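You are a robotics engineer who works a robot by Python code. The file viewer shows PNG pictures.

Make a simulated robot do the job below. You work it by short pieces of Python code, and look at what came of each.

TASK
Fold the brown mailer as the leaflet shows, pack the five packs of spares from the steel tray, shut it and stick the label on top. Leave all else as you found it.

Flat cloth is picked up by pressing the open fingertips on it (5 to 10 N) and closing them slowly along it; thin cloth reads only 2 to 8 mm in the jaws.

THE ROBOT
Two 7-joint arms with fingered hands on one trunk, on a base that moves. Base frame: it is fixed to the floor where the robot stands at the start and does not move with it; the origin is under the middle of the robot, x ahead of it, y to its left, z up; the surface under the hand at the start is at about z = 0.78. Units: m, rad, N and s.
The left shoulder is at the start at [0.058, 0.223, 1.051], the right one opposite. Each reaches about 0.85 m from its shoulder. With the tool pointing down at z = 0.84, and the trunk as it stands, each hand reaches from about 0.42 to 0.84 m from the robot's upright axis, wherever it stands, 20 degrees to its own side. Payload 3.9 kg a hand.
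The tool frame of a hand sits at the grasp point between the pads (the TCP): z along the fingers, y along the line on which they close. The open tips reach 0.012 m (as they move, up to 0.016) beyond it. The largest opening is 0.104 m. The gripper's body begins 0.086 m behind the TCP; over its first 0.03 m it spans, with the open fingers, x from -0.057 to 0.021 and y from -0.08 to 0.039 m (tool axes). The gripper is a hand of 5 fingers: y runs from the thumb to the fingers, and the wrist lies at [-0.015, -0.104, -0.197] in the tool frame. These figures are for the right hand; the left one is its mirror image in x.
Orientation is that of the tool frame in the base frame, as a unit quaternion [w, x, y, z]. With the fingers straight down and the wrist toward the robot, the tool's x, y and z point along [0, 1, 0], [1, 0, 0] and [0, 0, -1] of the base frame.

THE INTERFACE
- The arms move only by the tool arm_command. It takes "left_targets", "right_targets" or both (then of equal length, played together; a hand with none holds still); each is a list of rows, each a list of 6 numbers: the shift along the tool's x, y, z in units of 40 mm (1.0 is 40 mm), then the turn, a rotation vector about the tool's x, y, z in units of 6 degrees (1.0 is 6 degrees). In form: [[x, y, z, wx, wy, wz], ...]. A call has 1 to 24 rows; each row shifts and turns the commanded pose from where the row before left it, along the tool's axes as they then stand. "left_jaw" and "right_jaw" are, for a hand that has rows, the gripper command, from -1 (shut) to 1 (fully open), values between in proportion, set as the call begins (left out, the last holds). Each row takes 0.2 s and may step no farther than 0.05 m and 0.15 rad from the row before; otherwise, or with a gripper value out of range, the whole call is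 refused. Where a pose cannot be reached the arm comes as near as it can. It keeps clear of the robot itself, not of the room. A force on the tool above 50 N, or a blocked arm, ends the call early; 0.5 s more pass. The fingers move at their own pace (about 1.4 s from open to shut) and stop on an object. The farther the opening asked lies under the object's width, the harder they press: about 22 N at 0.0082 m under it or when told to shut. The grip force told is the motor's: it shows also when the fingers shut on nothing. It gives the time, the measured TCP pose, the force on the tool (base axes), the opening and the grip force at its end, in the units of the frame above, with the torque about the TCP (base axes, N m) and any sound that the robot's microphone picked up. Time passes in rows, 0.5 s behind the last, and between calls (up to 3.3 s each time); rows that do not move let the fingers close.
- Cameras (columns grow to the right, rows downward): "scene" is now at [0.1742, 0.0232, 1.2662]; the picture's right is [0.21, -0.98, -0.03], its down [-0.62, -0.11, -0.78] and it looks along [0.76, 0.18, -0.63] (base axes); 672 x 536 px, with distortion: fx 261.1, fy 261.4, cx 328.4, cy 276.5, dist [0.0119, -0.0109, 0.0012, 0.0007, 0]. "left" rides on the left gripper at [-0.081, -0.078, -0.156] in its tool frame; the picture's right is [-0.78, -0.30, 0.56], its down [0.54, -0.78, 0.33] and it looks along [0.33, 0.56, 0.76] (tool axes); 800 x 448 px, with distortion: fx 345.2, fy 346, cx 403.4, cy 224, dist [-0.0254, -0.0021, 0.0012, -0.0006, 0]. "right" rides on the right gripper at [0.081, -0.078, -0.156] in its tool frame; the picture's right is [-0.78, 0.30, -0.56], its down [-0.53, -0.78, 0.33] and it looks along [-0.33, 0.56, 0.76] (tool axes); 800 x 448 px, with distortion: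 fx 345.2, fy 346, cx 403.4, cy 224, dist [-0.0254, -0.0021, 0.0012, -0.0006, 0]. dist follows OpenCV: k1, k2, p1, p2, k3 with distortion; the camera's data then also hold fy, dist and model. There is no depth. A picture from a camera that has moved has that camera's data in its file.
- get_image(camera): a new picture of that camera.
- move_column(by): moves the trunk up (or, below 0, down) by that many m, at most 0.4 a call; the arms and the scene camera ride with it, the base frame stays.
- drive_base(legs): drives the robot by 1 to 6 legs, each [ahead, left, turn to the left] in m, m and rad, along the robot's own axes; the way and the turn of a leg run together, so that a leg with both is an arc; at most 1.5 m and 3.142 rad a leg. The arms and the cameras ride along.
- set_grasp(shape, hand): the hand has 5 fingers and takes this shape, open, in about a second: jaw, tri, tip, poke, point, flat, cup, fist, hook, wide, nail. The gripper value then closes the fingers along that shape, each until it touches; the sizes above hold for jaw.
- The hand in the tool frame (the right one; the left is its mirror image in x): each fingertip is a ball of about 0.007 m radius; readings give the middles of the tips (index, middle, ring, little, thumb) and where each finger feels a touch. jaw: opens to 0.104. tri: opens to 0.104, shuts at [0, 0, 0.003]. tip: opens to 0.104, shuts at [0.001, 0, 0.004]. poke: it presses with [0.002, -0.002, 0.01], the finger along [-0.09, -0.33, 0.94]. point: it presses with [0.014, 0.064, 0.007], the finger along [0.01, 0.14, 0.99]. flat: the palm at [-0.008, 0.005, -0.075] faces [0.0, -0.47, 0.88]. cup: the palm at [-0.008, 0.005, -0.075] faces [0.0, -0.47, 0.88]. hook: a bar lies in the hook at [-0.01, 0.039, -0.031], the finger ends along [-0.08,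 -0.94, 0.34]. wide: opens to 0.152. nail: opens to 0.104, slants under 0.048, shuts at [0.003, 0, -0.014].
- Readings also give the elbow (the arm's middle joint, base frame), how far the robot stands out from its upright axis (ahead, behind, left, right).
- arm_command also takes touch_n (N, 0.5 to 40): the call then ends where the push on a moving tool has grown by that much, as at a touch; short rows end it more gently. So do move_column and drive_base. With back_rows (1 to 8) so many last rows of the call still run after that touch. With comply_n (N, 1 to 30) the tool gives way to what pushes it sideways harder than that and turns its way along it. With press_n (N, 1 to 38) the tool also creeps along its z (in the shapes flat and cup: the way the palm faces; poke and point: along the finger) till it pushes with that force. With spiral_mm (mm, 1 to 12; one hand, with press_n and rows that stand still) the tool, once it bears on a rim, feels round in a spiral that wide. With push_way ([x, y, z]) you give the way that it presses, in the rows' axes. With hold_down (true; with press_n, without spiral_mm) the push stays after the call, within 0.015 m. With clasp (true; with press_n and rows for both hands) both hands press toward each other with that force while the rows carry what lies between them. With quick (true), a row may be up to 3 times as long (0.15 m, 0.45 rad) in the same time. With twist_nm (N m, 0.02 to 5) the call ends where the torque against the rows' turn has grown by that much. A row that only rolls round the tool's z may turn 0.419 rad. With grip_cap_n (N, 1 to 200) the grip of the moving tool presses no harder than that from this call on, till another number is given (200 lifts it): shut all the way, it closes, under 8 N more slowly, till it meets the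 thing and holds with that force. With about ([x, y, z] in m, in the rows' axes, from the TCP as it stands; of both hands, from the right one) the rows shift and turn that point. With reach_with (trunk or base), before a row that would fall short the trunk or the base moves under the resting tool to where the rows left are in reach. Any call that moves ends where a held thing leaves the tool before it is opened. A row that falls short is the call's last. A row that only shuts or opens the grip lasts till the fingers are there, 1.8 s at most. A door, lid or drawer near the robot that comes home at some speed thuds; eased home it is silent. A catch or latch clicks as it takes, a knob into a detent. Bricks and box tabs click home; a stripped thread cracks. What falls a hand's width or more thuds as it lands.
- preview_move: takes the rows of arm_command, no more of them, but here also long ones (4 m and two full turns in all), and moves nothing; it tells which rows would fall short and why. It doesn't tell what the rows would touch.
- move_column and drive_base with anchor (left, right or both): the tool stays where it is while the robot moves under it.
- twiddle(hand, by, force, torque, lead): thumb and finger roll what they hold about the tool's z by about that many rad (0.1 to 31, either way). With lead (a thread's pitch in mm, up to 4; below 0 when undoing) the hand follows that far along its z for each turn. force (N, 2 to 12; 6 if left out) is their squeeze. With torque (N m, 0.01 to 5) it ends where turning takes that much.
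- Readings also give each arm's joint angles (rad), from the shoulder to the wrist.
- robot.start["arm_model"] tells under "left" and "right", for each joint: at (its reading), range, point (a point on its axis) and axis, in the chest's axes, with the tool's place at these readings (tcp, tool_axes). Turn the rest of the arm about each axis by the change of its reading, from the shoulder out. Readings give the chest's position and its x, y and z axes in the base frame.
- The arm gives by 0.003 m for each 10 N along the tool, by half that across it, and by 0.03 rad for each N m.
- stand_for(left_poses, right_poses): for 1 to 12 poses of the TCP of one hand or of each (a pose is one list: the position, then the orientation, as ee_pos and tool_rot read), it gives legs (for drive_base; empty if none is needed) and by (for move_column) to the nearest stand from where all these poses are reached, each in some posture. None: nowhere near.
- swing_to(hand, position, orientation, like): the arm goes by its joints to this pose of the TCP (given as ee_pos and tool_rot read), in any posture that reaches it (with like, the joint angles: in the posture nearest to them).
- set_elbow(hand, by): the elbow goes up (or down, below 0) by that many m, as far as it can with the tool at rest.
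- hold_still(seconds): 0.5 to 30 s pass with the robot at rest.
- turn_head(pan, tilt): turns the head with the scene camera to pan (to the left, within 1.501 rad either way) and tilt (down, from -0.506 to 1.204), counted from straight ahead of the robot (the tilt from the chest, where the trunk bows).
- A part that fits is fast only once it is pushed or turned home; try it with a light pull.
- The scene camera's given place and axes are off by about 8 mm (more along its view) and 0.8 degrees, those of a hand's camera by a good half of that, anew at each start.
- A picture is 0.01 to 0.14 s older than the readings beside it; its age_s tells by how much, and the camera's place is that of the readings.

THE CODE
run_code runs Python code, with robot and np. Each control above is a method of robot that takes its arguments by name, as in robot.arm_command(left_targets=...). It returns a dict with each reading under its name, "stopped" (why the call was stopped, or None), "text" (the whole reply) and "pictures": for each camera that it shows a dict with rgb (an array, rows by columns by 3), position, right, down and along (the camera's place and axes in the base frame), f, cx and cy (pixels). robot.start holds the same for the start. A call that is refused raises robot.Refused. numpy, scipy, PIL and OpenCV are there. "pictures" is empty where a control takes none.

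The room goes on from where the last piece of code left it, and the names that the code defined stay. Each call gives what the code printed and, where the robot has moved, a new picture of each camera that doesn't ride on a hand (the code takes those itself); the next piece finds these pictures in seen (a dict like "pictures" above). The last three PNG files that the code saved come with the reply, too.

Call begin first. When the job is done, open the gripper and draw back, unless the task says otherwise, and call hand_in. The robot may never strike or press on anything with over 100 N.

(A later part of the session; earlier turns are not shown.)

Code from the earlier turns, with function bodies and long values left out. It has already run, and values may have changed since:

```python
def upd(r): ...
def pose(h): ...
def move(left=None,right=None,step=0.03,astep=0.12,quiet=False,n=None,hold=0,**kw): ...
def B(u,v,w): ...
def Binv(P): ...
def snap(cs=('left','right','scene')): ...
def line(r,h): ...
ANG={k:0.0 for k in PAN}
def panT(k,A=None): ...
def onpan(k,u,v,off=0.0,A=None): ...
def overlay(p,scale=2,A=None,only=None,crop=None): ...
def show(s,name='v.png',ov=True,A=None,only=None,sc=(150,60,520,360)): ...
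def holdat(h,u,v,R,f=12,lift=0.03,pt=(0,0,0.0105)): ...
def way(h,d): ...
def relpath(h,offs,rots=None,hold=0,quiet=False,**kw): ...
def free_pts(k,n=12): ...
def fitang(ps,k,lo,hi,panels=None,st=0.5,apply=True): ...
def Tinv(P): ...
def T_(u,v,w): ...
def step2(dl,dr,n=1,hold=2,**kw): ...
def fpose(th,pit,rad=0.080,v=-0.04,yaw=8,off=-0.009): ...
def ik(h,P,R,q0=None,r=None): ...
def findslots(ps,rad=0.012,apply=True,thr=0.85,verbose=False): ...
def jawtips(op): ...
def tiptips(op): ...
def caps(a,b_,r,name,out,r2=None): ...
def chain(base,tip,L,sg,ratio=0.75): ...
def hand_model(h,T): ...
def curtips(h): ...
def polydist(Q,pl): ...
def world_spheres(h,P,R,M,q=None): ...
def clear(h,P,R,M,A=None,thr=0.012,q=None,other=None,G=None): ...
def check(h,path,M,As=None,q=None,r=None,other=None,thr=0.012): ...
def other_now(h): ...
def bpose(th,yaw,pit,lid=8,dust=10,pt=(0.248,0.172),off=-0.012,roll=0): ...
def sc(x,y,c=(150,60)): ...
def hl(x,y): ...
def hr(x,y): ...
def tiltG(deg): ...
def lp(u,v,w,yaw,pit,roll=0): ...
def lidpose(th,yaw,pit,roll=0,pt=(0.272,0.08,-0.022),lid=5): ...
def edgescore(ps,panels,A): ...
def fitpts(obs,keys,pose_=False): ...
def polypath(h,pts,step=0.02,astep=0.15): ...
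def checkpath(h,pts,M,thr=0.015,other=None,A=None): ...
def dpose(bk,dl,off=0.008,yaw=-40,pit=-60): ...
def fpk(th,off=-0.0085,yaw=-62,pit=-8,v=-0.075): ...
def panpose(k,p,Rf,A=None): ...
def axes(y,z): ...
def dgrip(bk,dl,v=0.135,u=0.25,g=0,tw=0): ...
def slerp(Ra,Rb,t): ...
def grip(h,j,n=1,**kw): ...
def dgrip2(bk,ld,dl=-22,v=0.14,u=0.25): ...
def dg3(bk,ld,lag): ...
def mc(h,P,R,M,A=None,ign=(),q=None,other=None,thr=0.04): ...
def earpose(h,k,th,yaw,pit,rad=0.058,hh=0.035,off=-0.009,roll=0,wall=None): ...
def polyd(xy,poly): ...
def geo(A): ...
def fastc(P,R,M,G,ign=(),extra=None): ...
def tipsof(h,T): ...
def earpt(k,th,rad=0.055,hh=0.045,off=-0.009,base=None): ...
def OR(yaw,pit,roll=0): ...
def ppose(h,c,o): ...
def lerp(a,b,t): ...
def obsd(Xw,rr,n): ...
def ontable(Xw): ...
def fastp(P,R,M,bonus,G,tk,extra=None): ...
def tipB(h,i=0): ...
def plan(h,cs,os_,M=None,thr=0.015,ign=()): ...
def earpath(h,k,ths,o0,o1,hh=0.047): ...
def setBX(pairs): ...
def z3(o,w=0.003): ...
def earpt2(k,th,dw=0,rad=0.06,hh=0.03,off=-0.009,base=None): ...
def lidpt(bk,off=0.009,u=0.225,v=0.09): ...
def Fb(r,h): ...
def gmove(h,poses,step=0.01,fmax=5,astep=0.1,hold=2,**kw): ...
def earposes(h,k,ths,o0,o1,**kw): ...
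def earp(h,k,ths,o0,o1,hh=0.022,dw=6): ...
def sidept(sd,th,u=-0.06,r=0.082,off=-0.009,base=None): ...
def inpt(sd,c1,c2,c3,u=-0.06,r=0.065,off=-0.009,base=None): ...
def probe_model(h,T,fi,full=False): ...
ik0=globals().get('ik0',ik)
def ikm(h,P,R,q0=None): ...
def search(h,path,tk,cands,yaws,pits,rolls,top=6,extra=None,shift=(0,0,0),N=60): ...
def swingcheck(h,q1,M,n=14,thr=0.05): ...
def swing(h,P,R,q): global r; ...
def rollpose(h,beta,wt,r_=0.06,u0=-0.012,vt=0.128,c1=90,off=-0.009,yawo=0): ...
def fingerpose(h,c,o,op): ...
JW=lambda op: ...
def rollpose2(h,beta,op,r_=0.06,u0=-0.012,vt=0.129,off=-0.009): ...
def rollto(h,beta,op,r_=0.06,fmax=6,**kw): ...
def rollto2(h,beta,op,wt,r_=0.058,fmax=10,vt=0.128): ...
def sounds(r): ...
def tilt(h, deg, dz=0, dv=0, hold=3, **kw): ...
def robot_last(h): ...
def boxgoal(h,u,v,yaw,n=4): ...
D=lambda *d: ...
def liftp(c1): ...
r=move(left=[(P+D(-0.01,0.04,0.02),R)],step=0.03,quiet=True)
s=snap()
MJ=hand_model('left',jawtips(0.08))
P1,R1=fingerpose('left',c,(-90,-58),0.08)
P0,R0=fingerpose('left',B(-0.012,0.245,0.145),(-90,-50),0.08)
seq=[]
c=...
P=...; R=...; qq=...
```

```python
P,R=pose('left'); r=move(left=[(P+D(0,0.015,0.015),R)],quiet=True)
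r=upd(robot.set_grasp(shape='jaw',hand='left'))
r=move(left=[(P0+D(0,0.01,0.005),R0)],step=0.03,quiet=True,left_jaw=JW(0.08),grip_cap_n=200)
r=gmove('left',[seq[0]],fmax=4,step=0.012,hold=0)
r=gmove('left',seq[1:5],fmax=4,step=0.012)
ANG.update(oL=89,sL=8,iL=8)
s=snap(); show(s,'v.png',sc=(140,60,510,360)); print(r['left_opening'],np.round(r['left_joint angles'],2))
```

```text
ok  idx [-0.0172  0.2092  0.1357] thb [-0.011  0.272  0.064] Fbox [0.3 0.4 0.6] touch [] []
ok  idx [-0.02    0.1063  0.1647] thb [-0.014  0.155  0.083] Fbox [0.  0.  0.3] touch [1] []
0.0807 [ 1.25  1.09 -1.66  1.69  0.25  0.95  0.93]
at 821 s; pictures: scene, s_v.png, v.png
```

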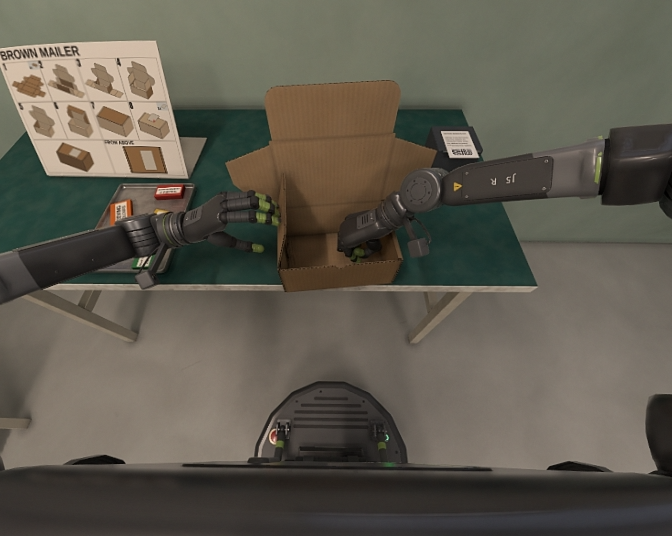

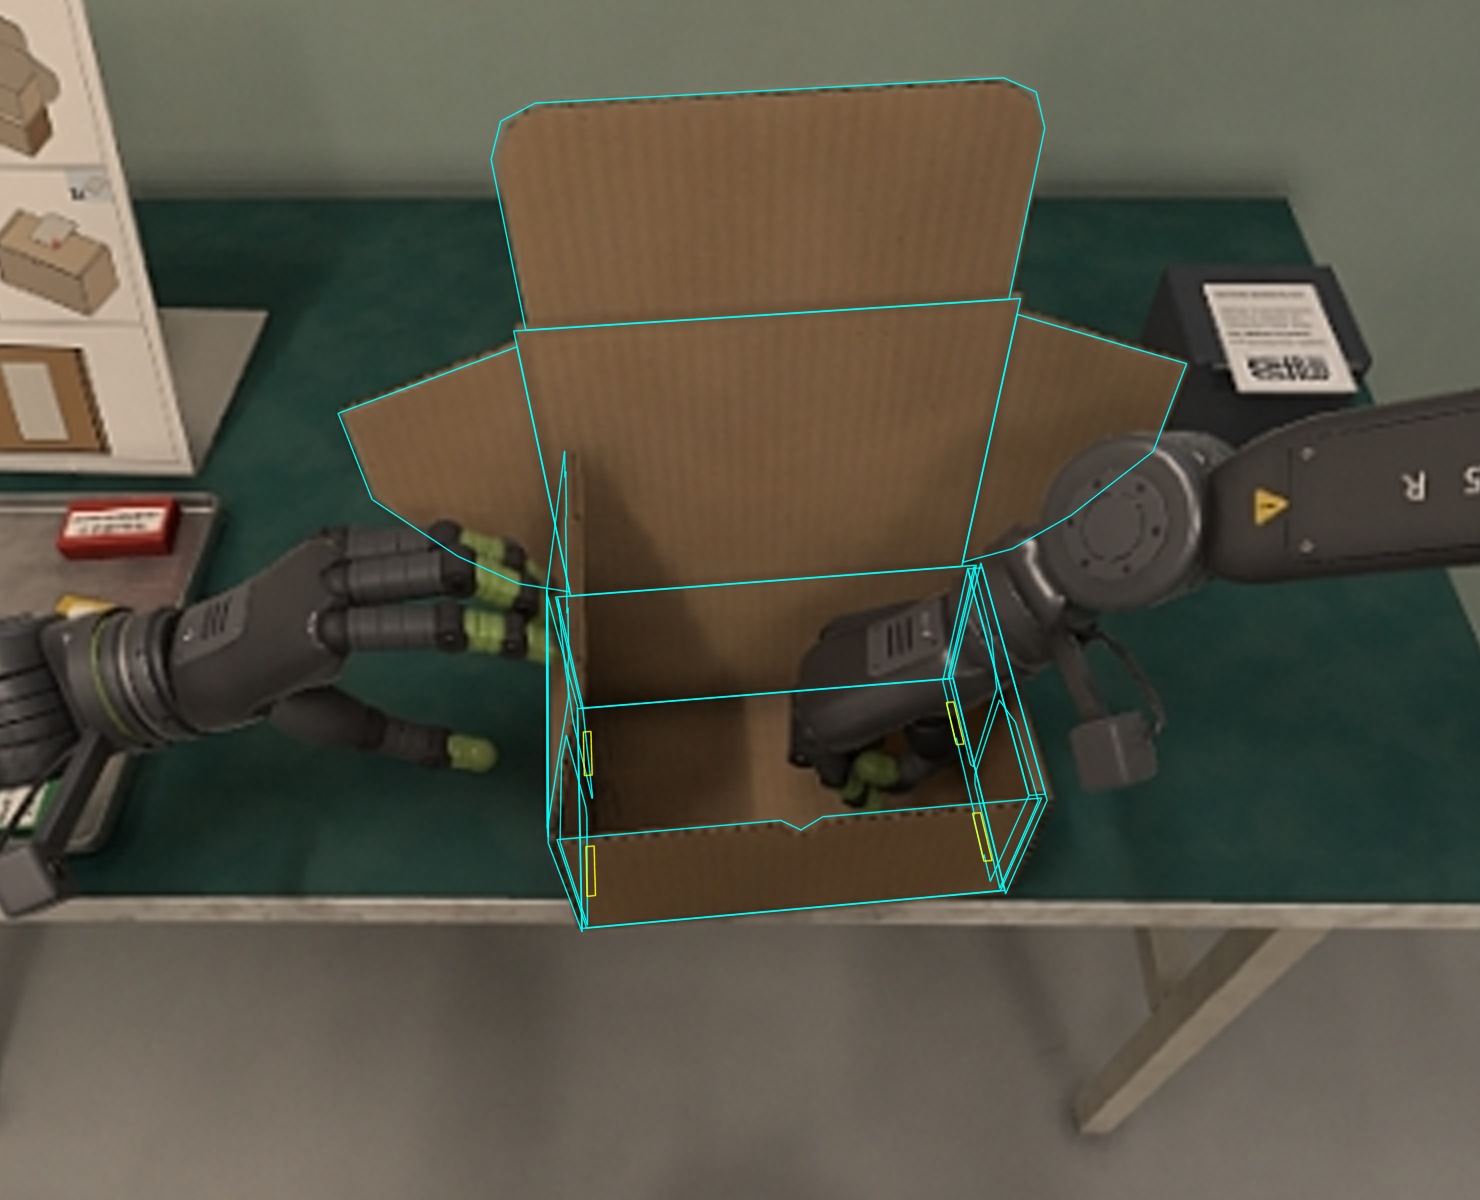

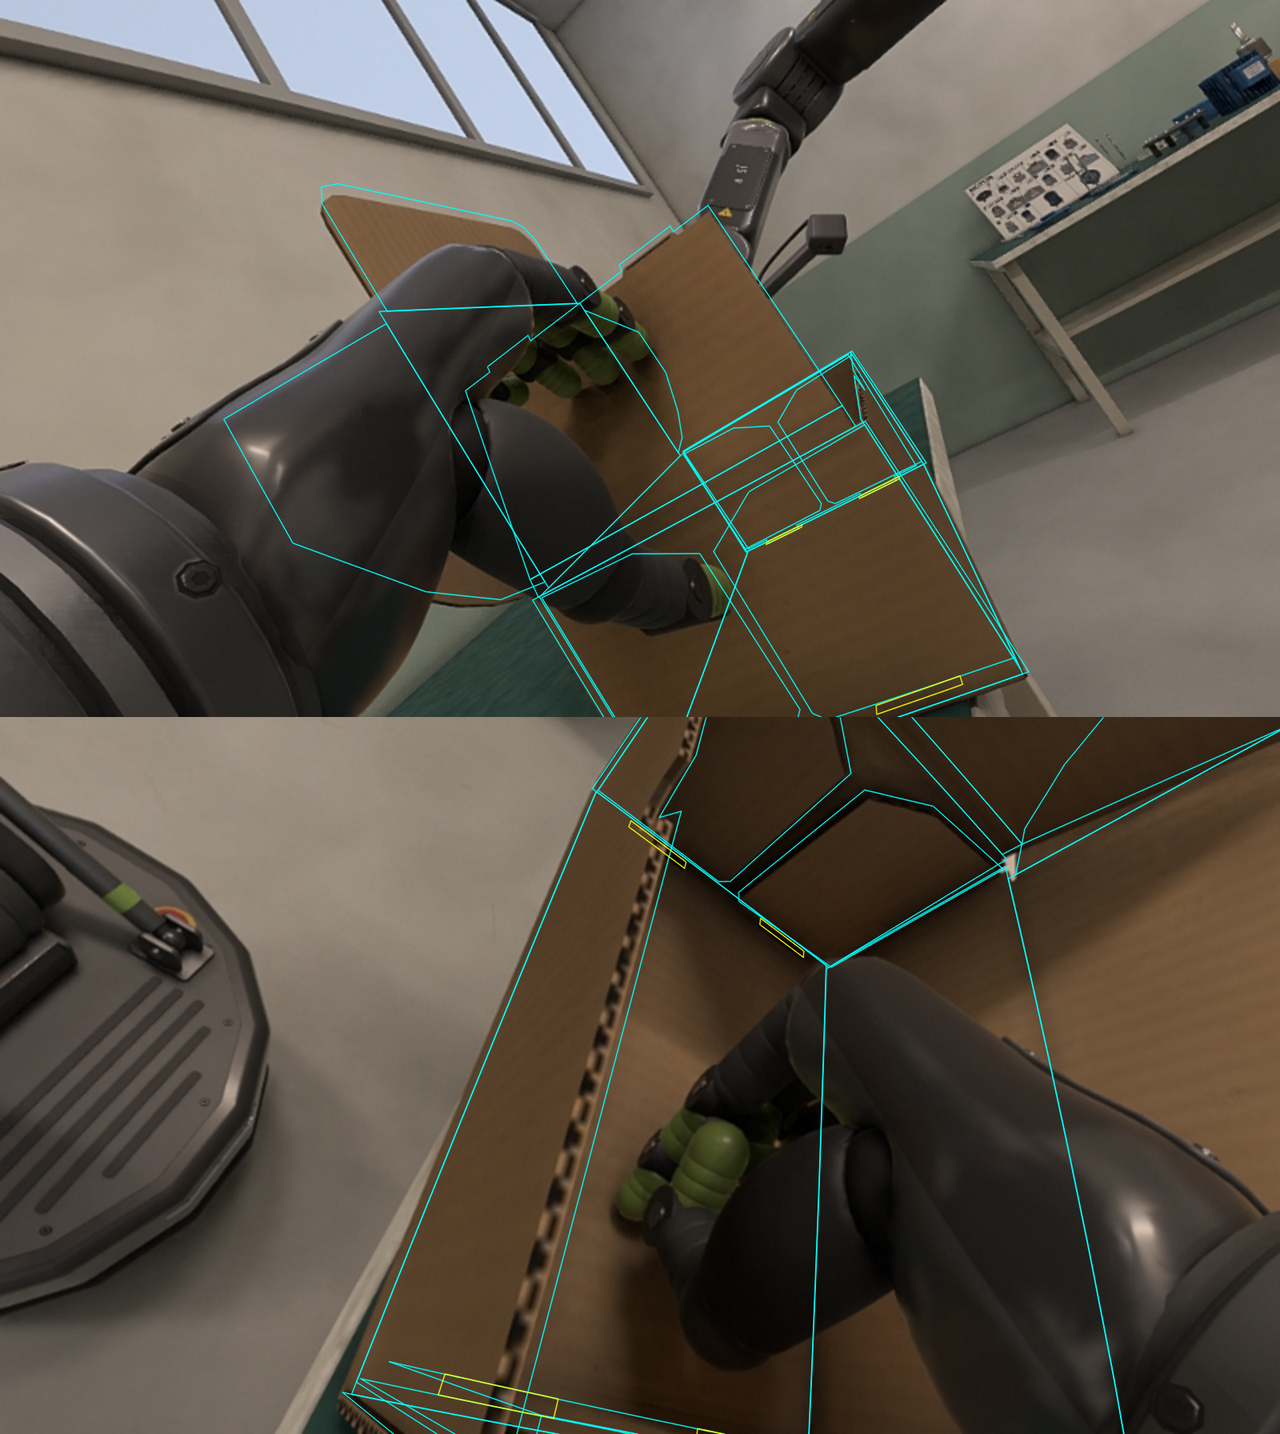

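```python
r=gmove('left',seq[5:6],fmax=5,step=0.01,hold=0)
rollto.last=0.08
for b,op in ((38,.08),(50,.08),(62,.08),(76,.073),(90,.073)):
    r=rollto('left',b,op)
    if r['stopped']: break
line(r,'right')
ANG.update(oL=90,sL=b/2,iL=b/2)
s=snap(); show(s,'v.png',sc=(140,60,510,360)); print(r['left_opening'],np.round(r['left_joint angles'],2))
```

```text
ok  idx [-0.0183  0.0977  0.1614] thb [-0.012  0.146  0.08 ] Fbox [-0.7  1.1 -0.1] touch [1] []
beta 38 pit -63 wt 0.073 ok  idx [-0.0166  0.0863  0.1575] thb [-0.01   0.132  0.074] Fbox [-0.2  2.   0.5] touch [1] []
beta 50 pit -55 wt 0.072 ok  idx [-0.0156  0.0716  0.1498] thb [-0.01   0.128  0.073] Fbox [-0.7  2.1  1. ] touch [1] []
beta 62 pit -48 wt 0.07 ok  idx [-0.0208  0.0646  0.1405] thb [-0.015  0.13   0.071] Fbox [0.6 0.5 1.7] touch [1] []
beta 76 pit -35 wt 0.076 stop stopped in row 4 (left hand): the force on the tool changed by as much as was asked; the commanded pose now lies on the row's line, as far along as the tool got idx [-0.018   0.0683  0.1273] thb [-0.013  0.124  0.079] Fbox [-0.2  2.4  1.7] touch [0, 1, 4] []
r tcp [-0.0122 -0.0436  0.0093] idx [-0.0169 -0.0519  0.0111] thb [-0.0182 -0.0464  0.0501] F [ 0.1  4.8 15.9] STOP {'right_still pressing with': 18, 'right_touch': [[0.0071, -0.0085, 0.0063], None, None, None, None], 'stops so far': '1, the hardest at 52 N'}
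0.0595 [ 1.49  1.03 -1.83  1.8  -0.    0.64  1.21]
at 827 s; pictures: scene, s_v.png, v.png
```

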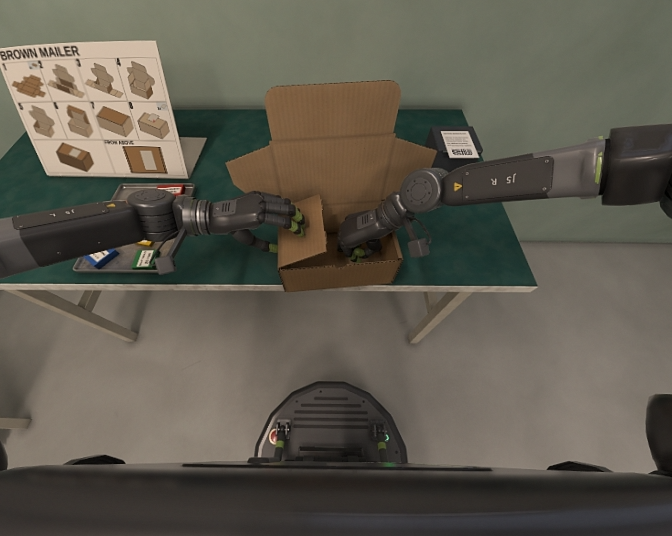

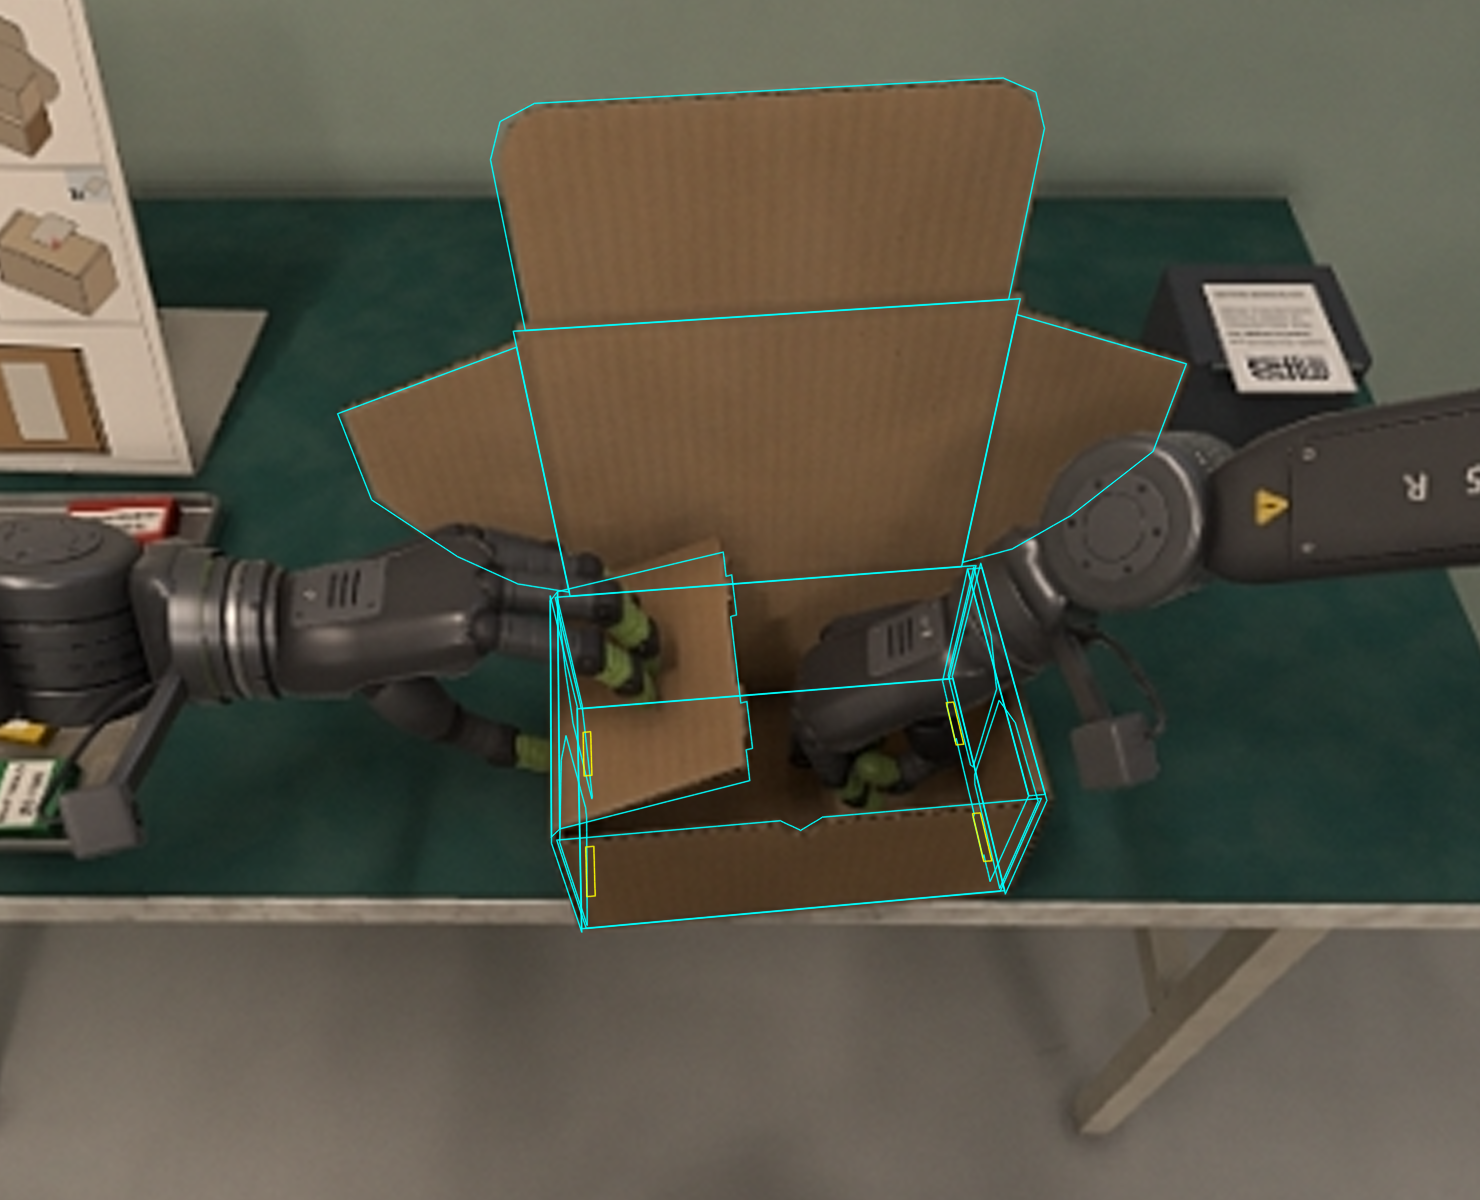

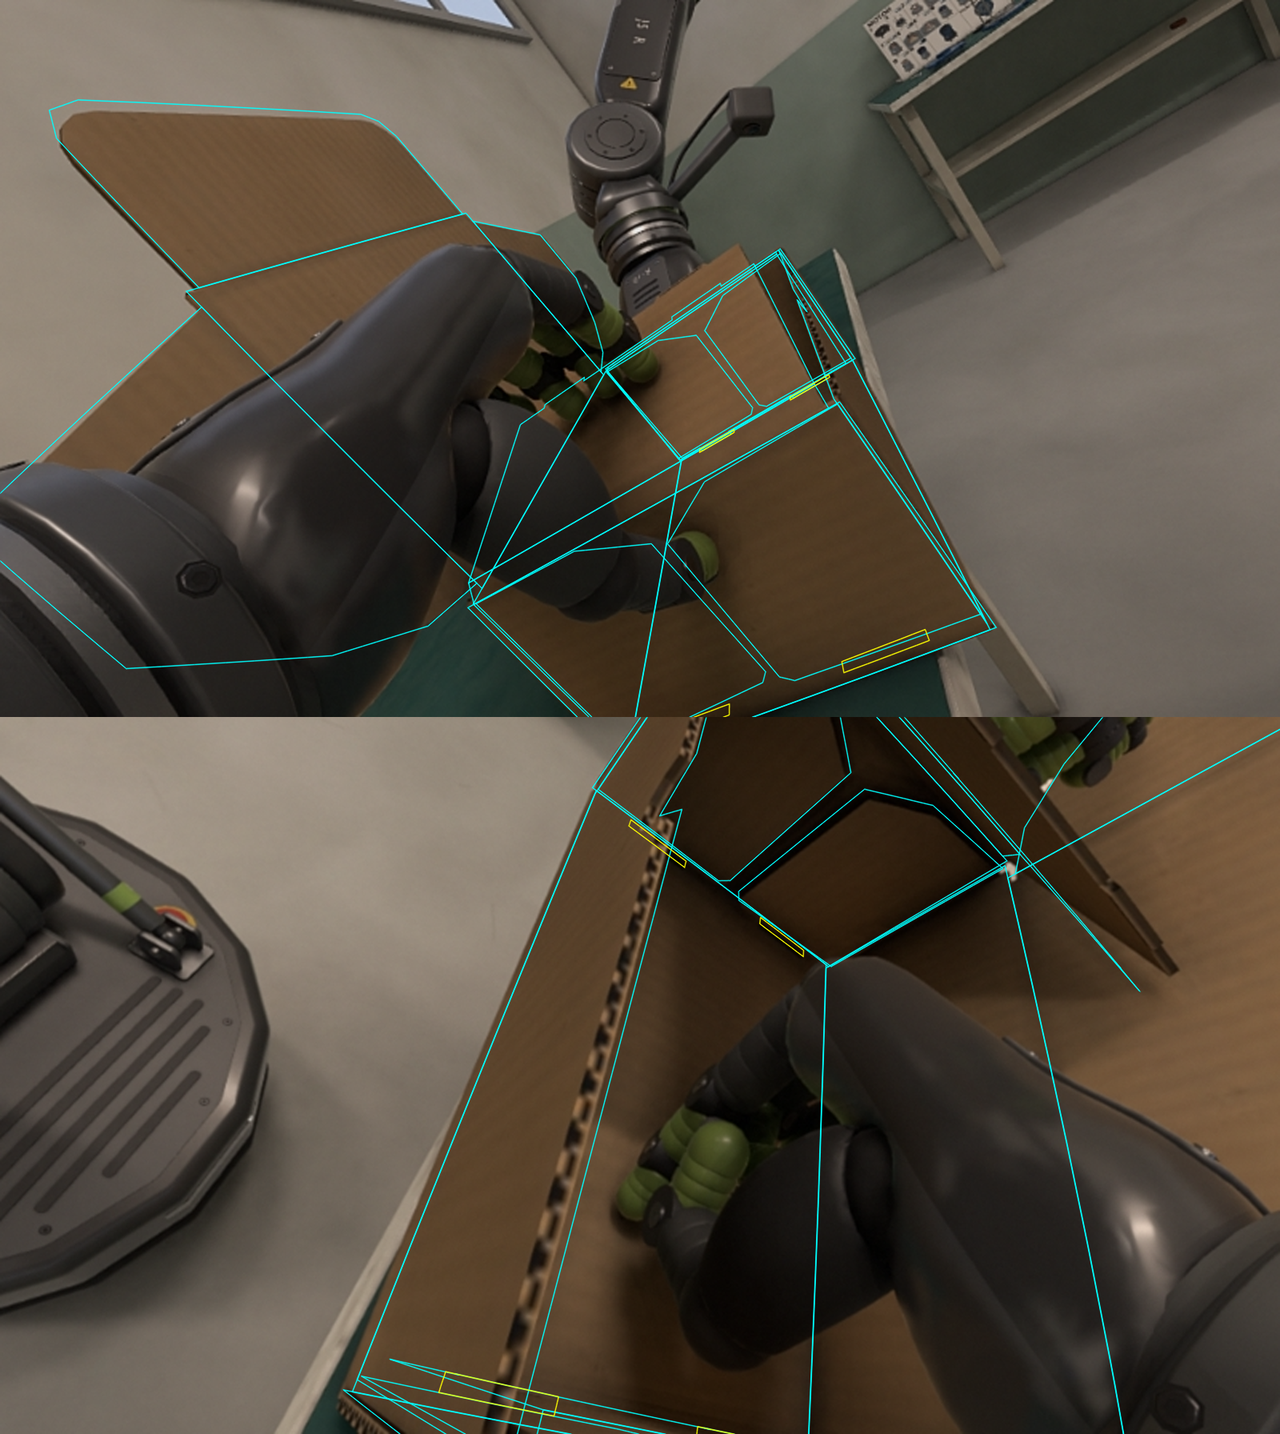

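```python
r=upd(robot.hold_still(seconds=0.5))
print({k:v for k,v in r.items() if k.startswith('left')})
```

```text
{'left_ee_pos': [0.3767, 0.3407, 0.8852], 'left_tool_rot': [0.359, 0.933, -0.027, -0.015], 'left_contact_force': [0.2, 2.1, 1.0], 'left_mean force': [0.39, 2.66, 0.77], 'left_wrist_torque': [-0.04, 0.0, 0.0], 'left_opening': 0.0575, 'left_finger_force': 1.8, 'left_shape': 'jaw', 'left_fingertips': [[-0.0063, 0.0344, 0.0038], [0.0111, 0.037, 0.0029], [0.0273, 0.0323, -0.0002], [0.0427, 0.033, -0.0112], [0.0005, -0.0356, 0.0022]], 'left_touch': [[-0.0081, 0.0351, 0.0108], [0.0125, 0.0362, 0.0123], None, None, [0.0003, -0.0318, 0.0062]], 'left_joint angles': [1.489, 1.026, -1.831, 1.803, -0.003, 0.637, 1.206], 'left_elbow': [0.2352, 0.7712, 1.0741]}
at 827 s; pictures: scene
```

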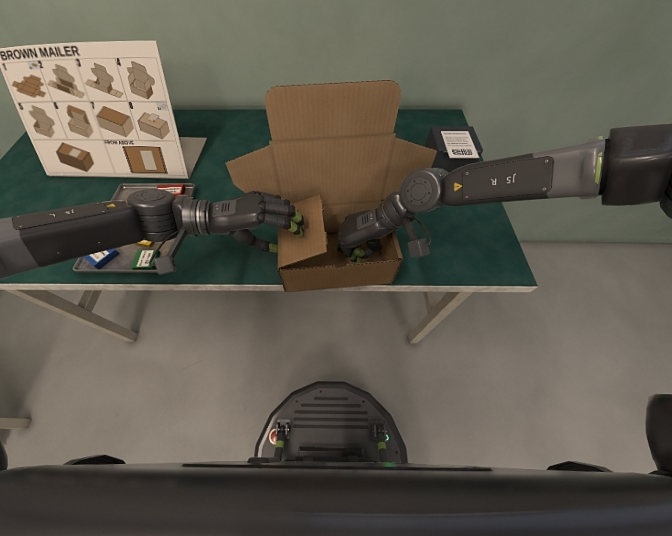

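```python
rollto.last=0.05
r=rollto('left',76,0.071); print(r['left_opening'],r['left_finger_force'])
if not r['stopped']:
    r=rollto('left',90,0.071); print(r['left_opening'],r['left_finger_force'])
line(r,'right')
ANG.update(oL=90,sL=45,iL=45)
s=snap(); show(s,'v.png',sc=(140,60,510,360)); print(np.round(r['left_joint angles'],2))
```

```text
beta 76 pit -33 wt 0.08 ok  idx [-0.0172  0.0558  0.1276] thb [-0.011  0.129  0.081] Fbox [0.9 0.9 1.6] touch [1] []
0.0707 0.0
beta 90 pit -27 wt 0.073 ok  idx [-0.0194  0.051   0.1083] thb [-0.013  0.129  0.07 ] Fbox [ 0.3 -0.8  2.2] touch [1] []
0.0714 0.0
r tcp [-0.0122 -0.0435  0.0092] idx [-0.0181 -0.0518  0.0108] thb [-0.0181 -0.0462  0.05  ] F [-0.3  3.2 16.4]  {'right_still pressing with': 18, 'right_touch': [[0.0064, -0.0094, 0.0063], None, None, None, None], 'stops so far': '1, the hardest at 52 N'}
[ 1.78  0.92 -2.09  1.86 -0.23  0.49  1.52]
at 830 s; pictures: scene, s_v.png, v.png
```

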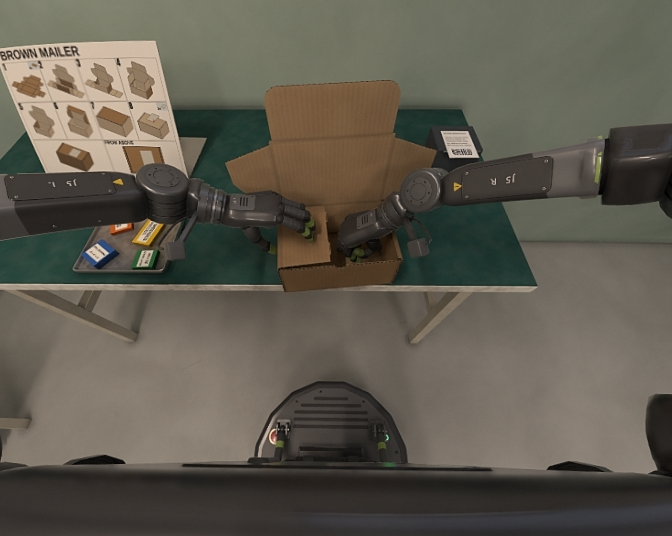

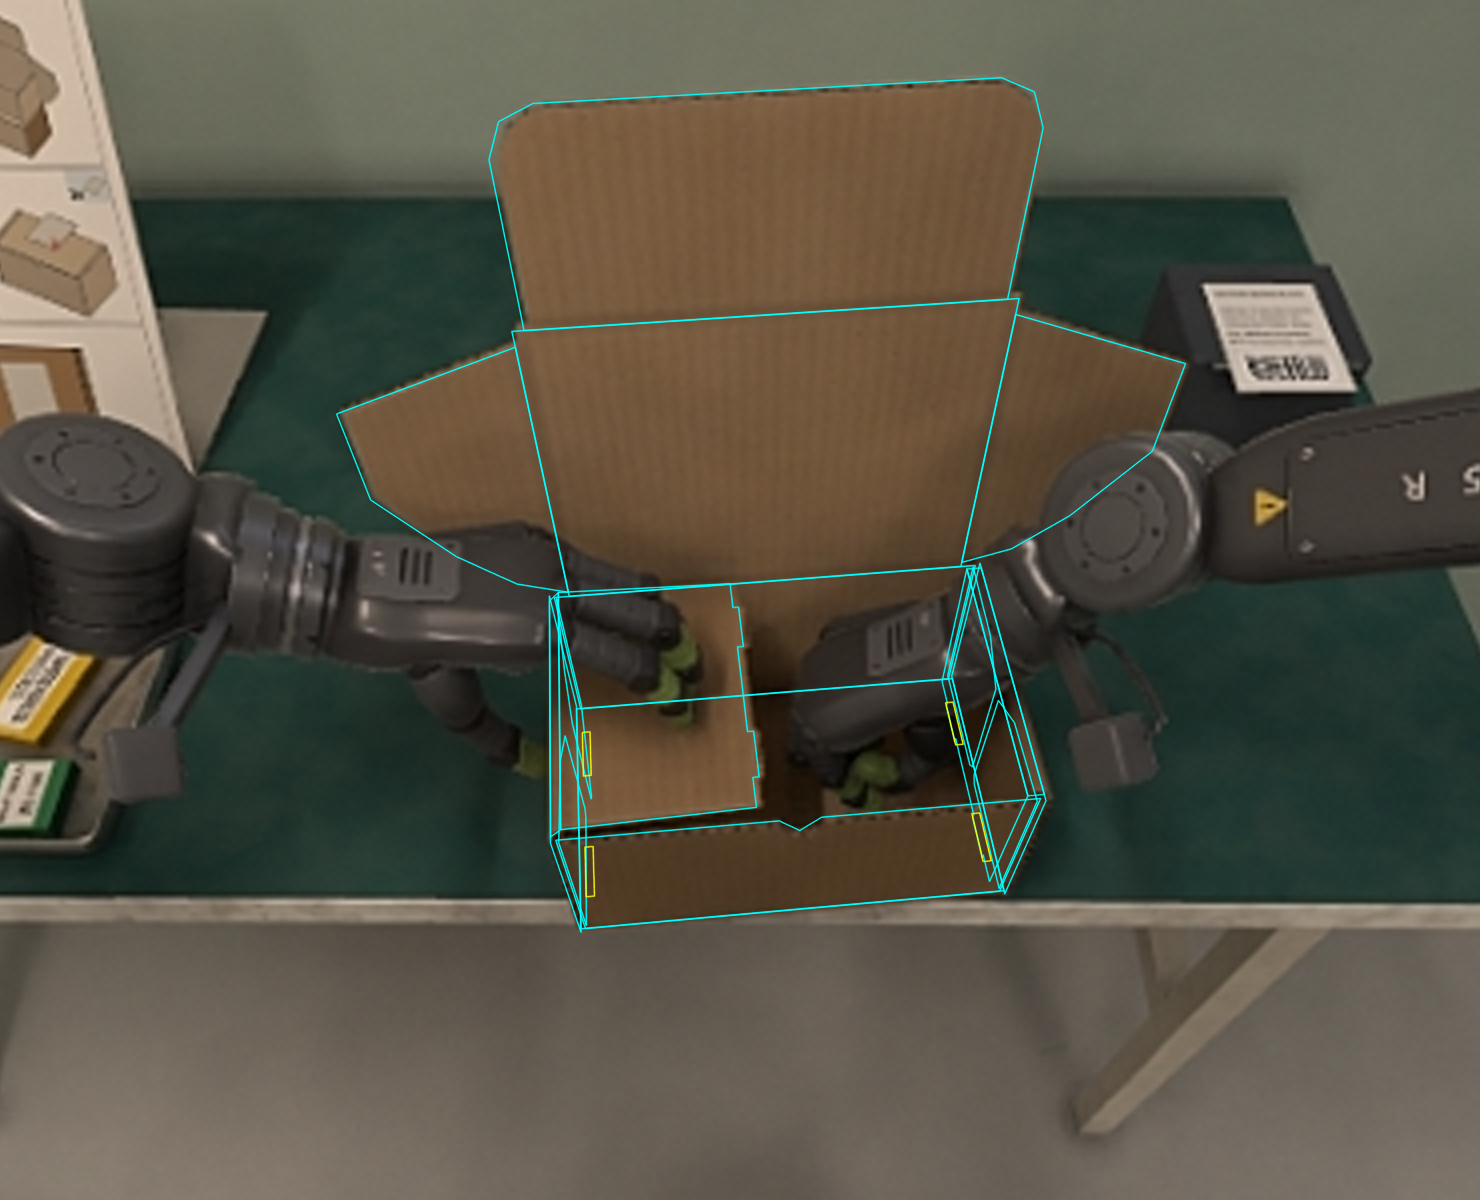

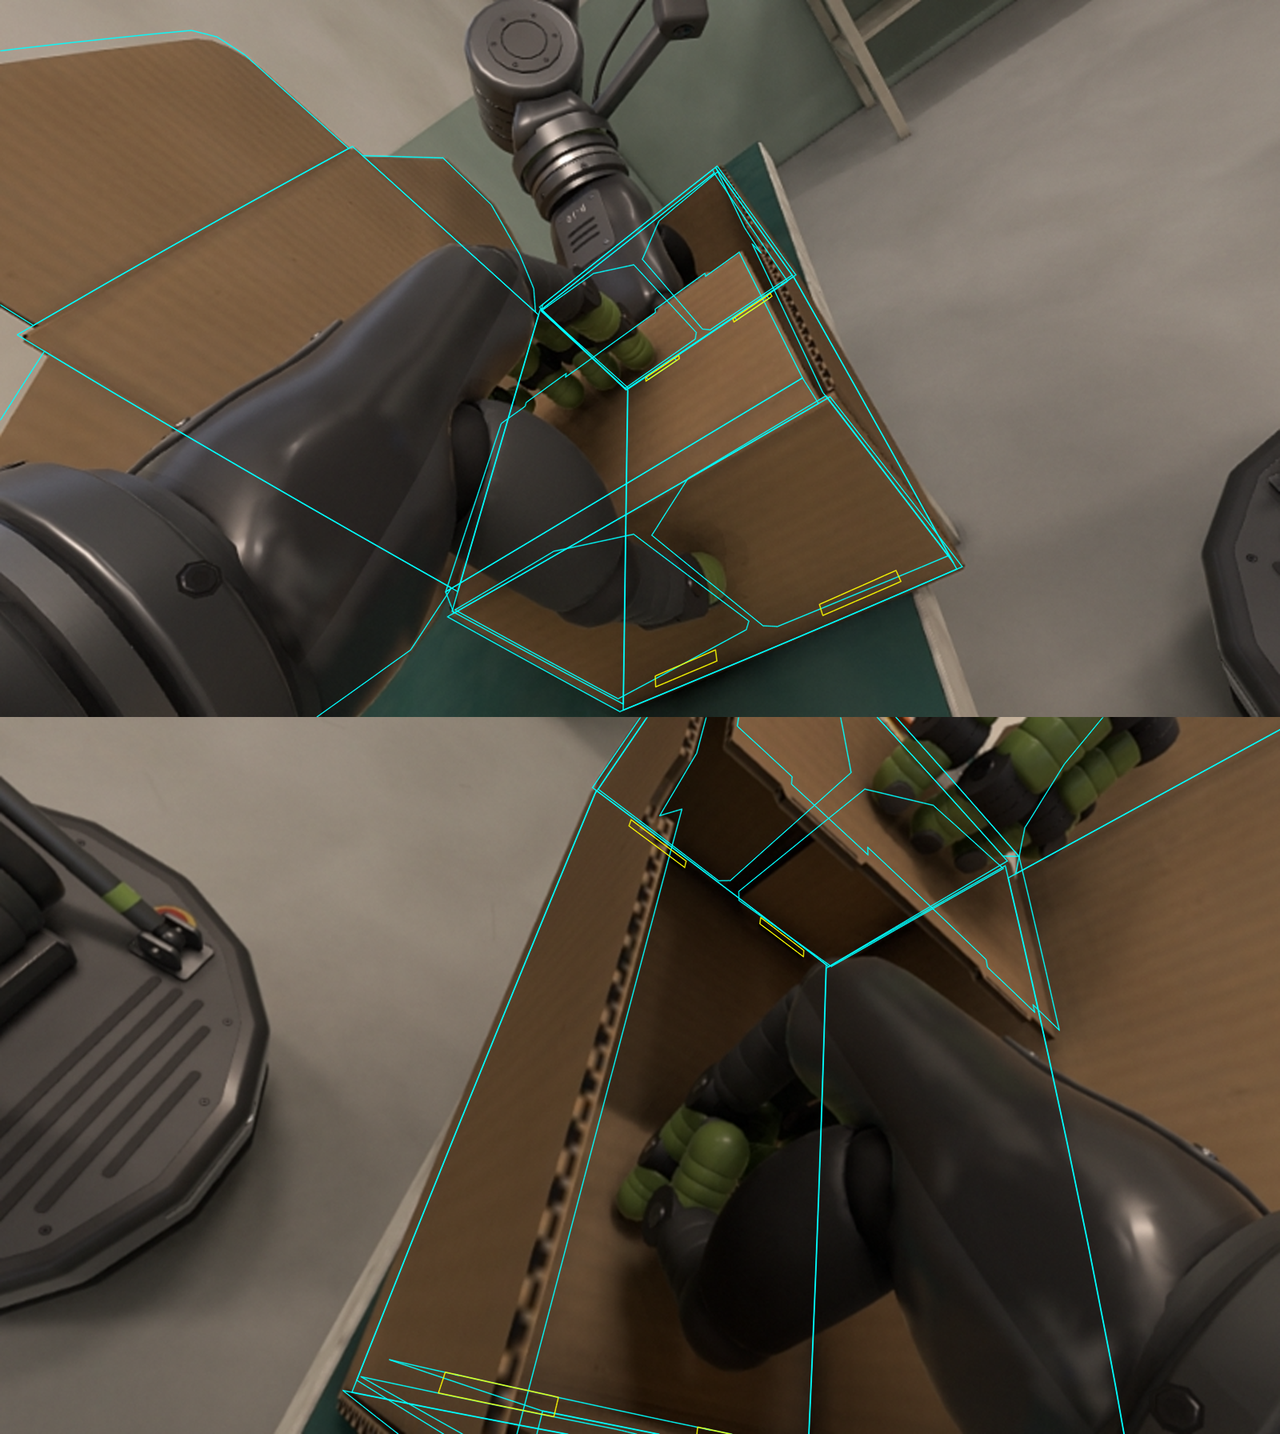

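```python
for b,op in ((103,.071),(116,.064),(130,.056)):
    r=rollto('left',b,op,fmax=7); print('   op',r['left_opening'],r['left_finger_force'])
    if r['stopped'] or abs(r['left_opening']-op)>0.006: break
line(r,'right')
ANG.update(oL=90,sL=b/2,iL=b/2)
s=snap(); show(s,'v.png',sc=(140,60,510,360)); print(np.round(r['left_joint angles'],2))
```

```text
beta 103 pit -25 wt 0.061 ok  idx [-0.0167  0.0509  0.0962] thb [-0.011  0.13   0.06 ] Fbox [0.7 0.8 1.3] touch [1] []
   op 0.0695 0.1
beta 116 pit -17 wt 0.061 ok  idx [-0.0191  0.0522  0.082 ] thb [-0.014  0.128  0.06 ] Fbox [-0.3 -0.5  1.2] touch [0, 1] []
   op 0.064 0.0
beta 130 pit -10 wt 0.057 ok  idx [-0.0191  0.0617  0.0688] thb [-0.012  0.125  0.059] Fbox [-0.7  0.4  1.1] touch [0, 2, 4] []
   op 0.0491 1.1
r tcp [-0.0121 -0.0433  0.0091] idx [-0.0173 -0.0533  0.0111] thb [-0.0181 -0.0461  0.0499] F [ 1.3  4.  17.5]  {'right_still pressing with': 18, 'right_touch': [[0.0073, -0.0086, 0.0064], None, None, None, None], 'stops so far': '1, the hardest at 52 N'}
[ 2.06  0.69 -2.41  1.88 -0.36  0.36  1.78]
at 833 s; pictures: scene, s_v.png, v.png
```

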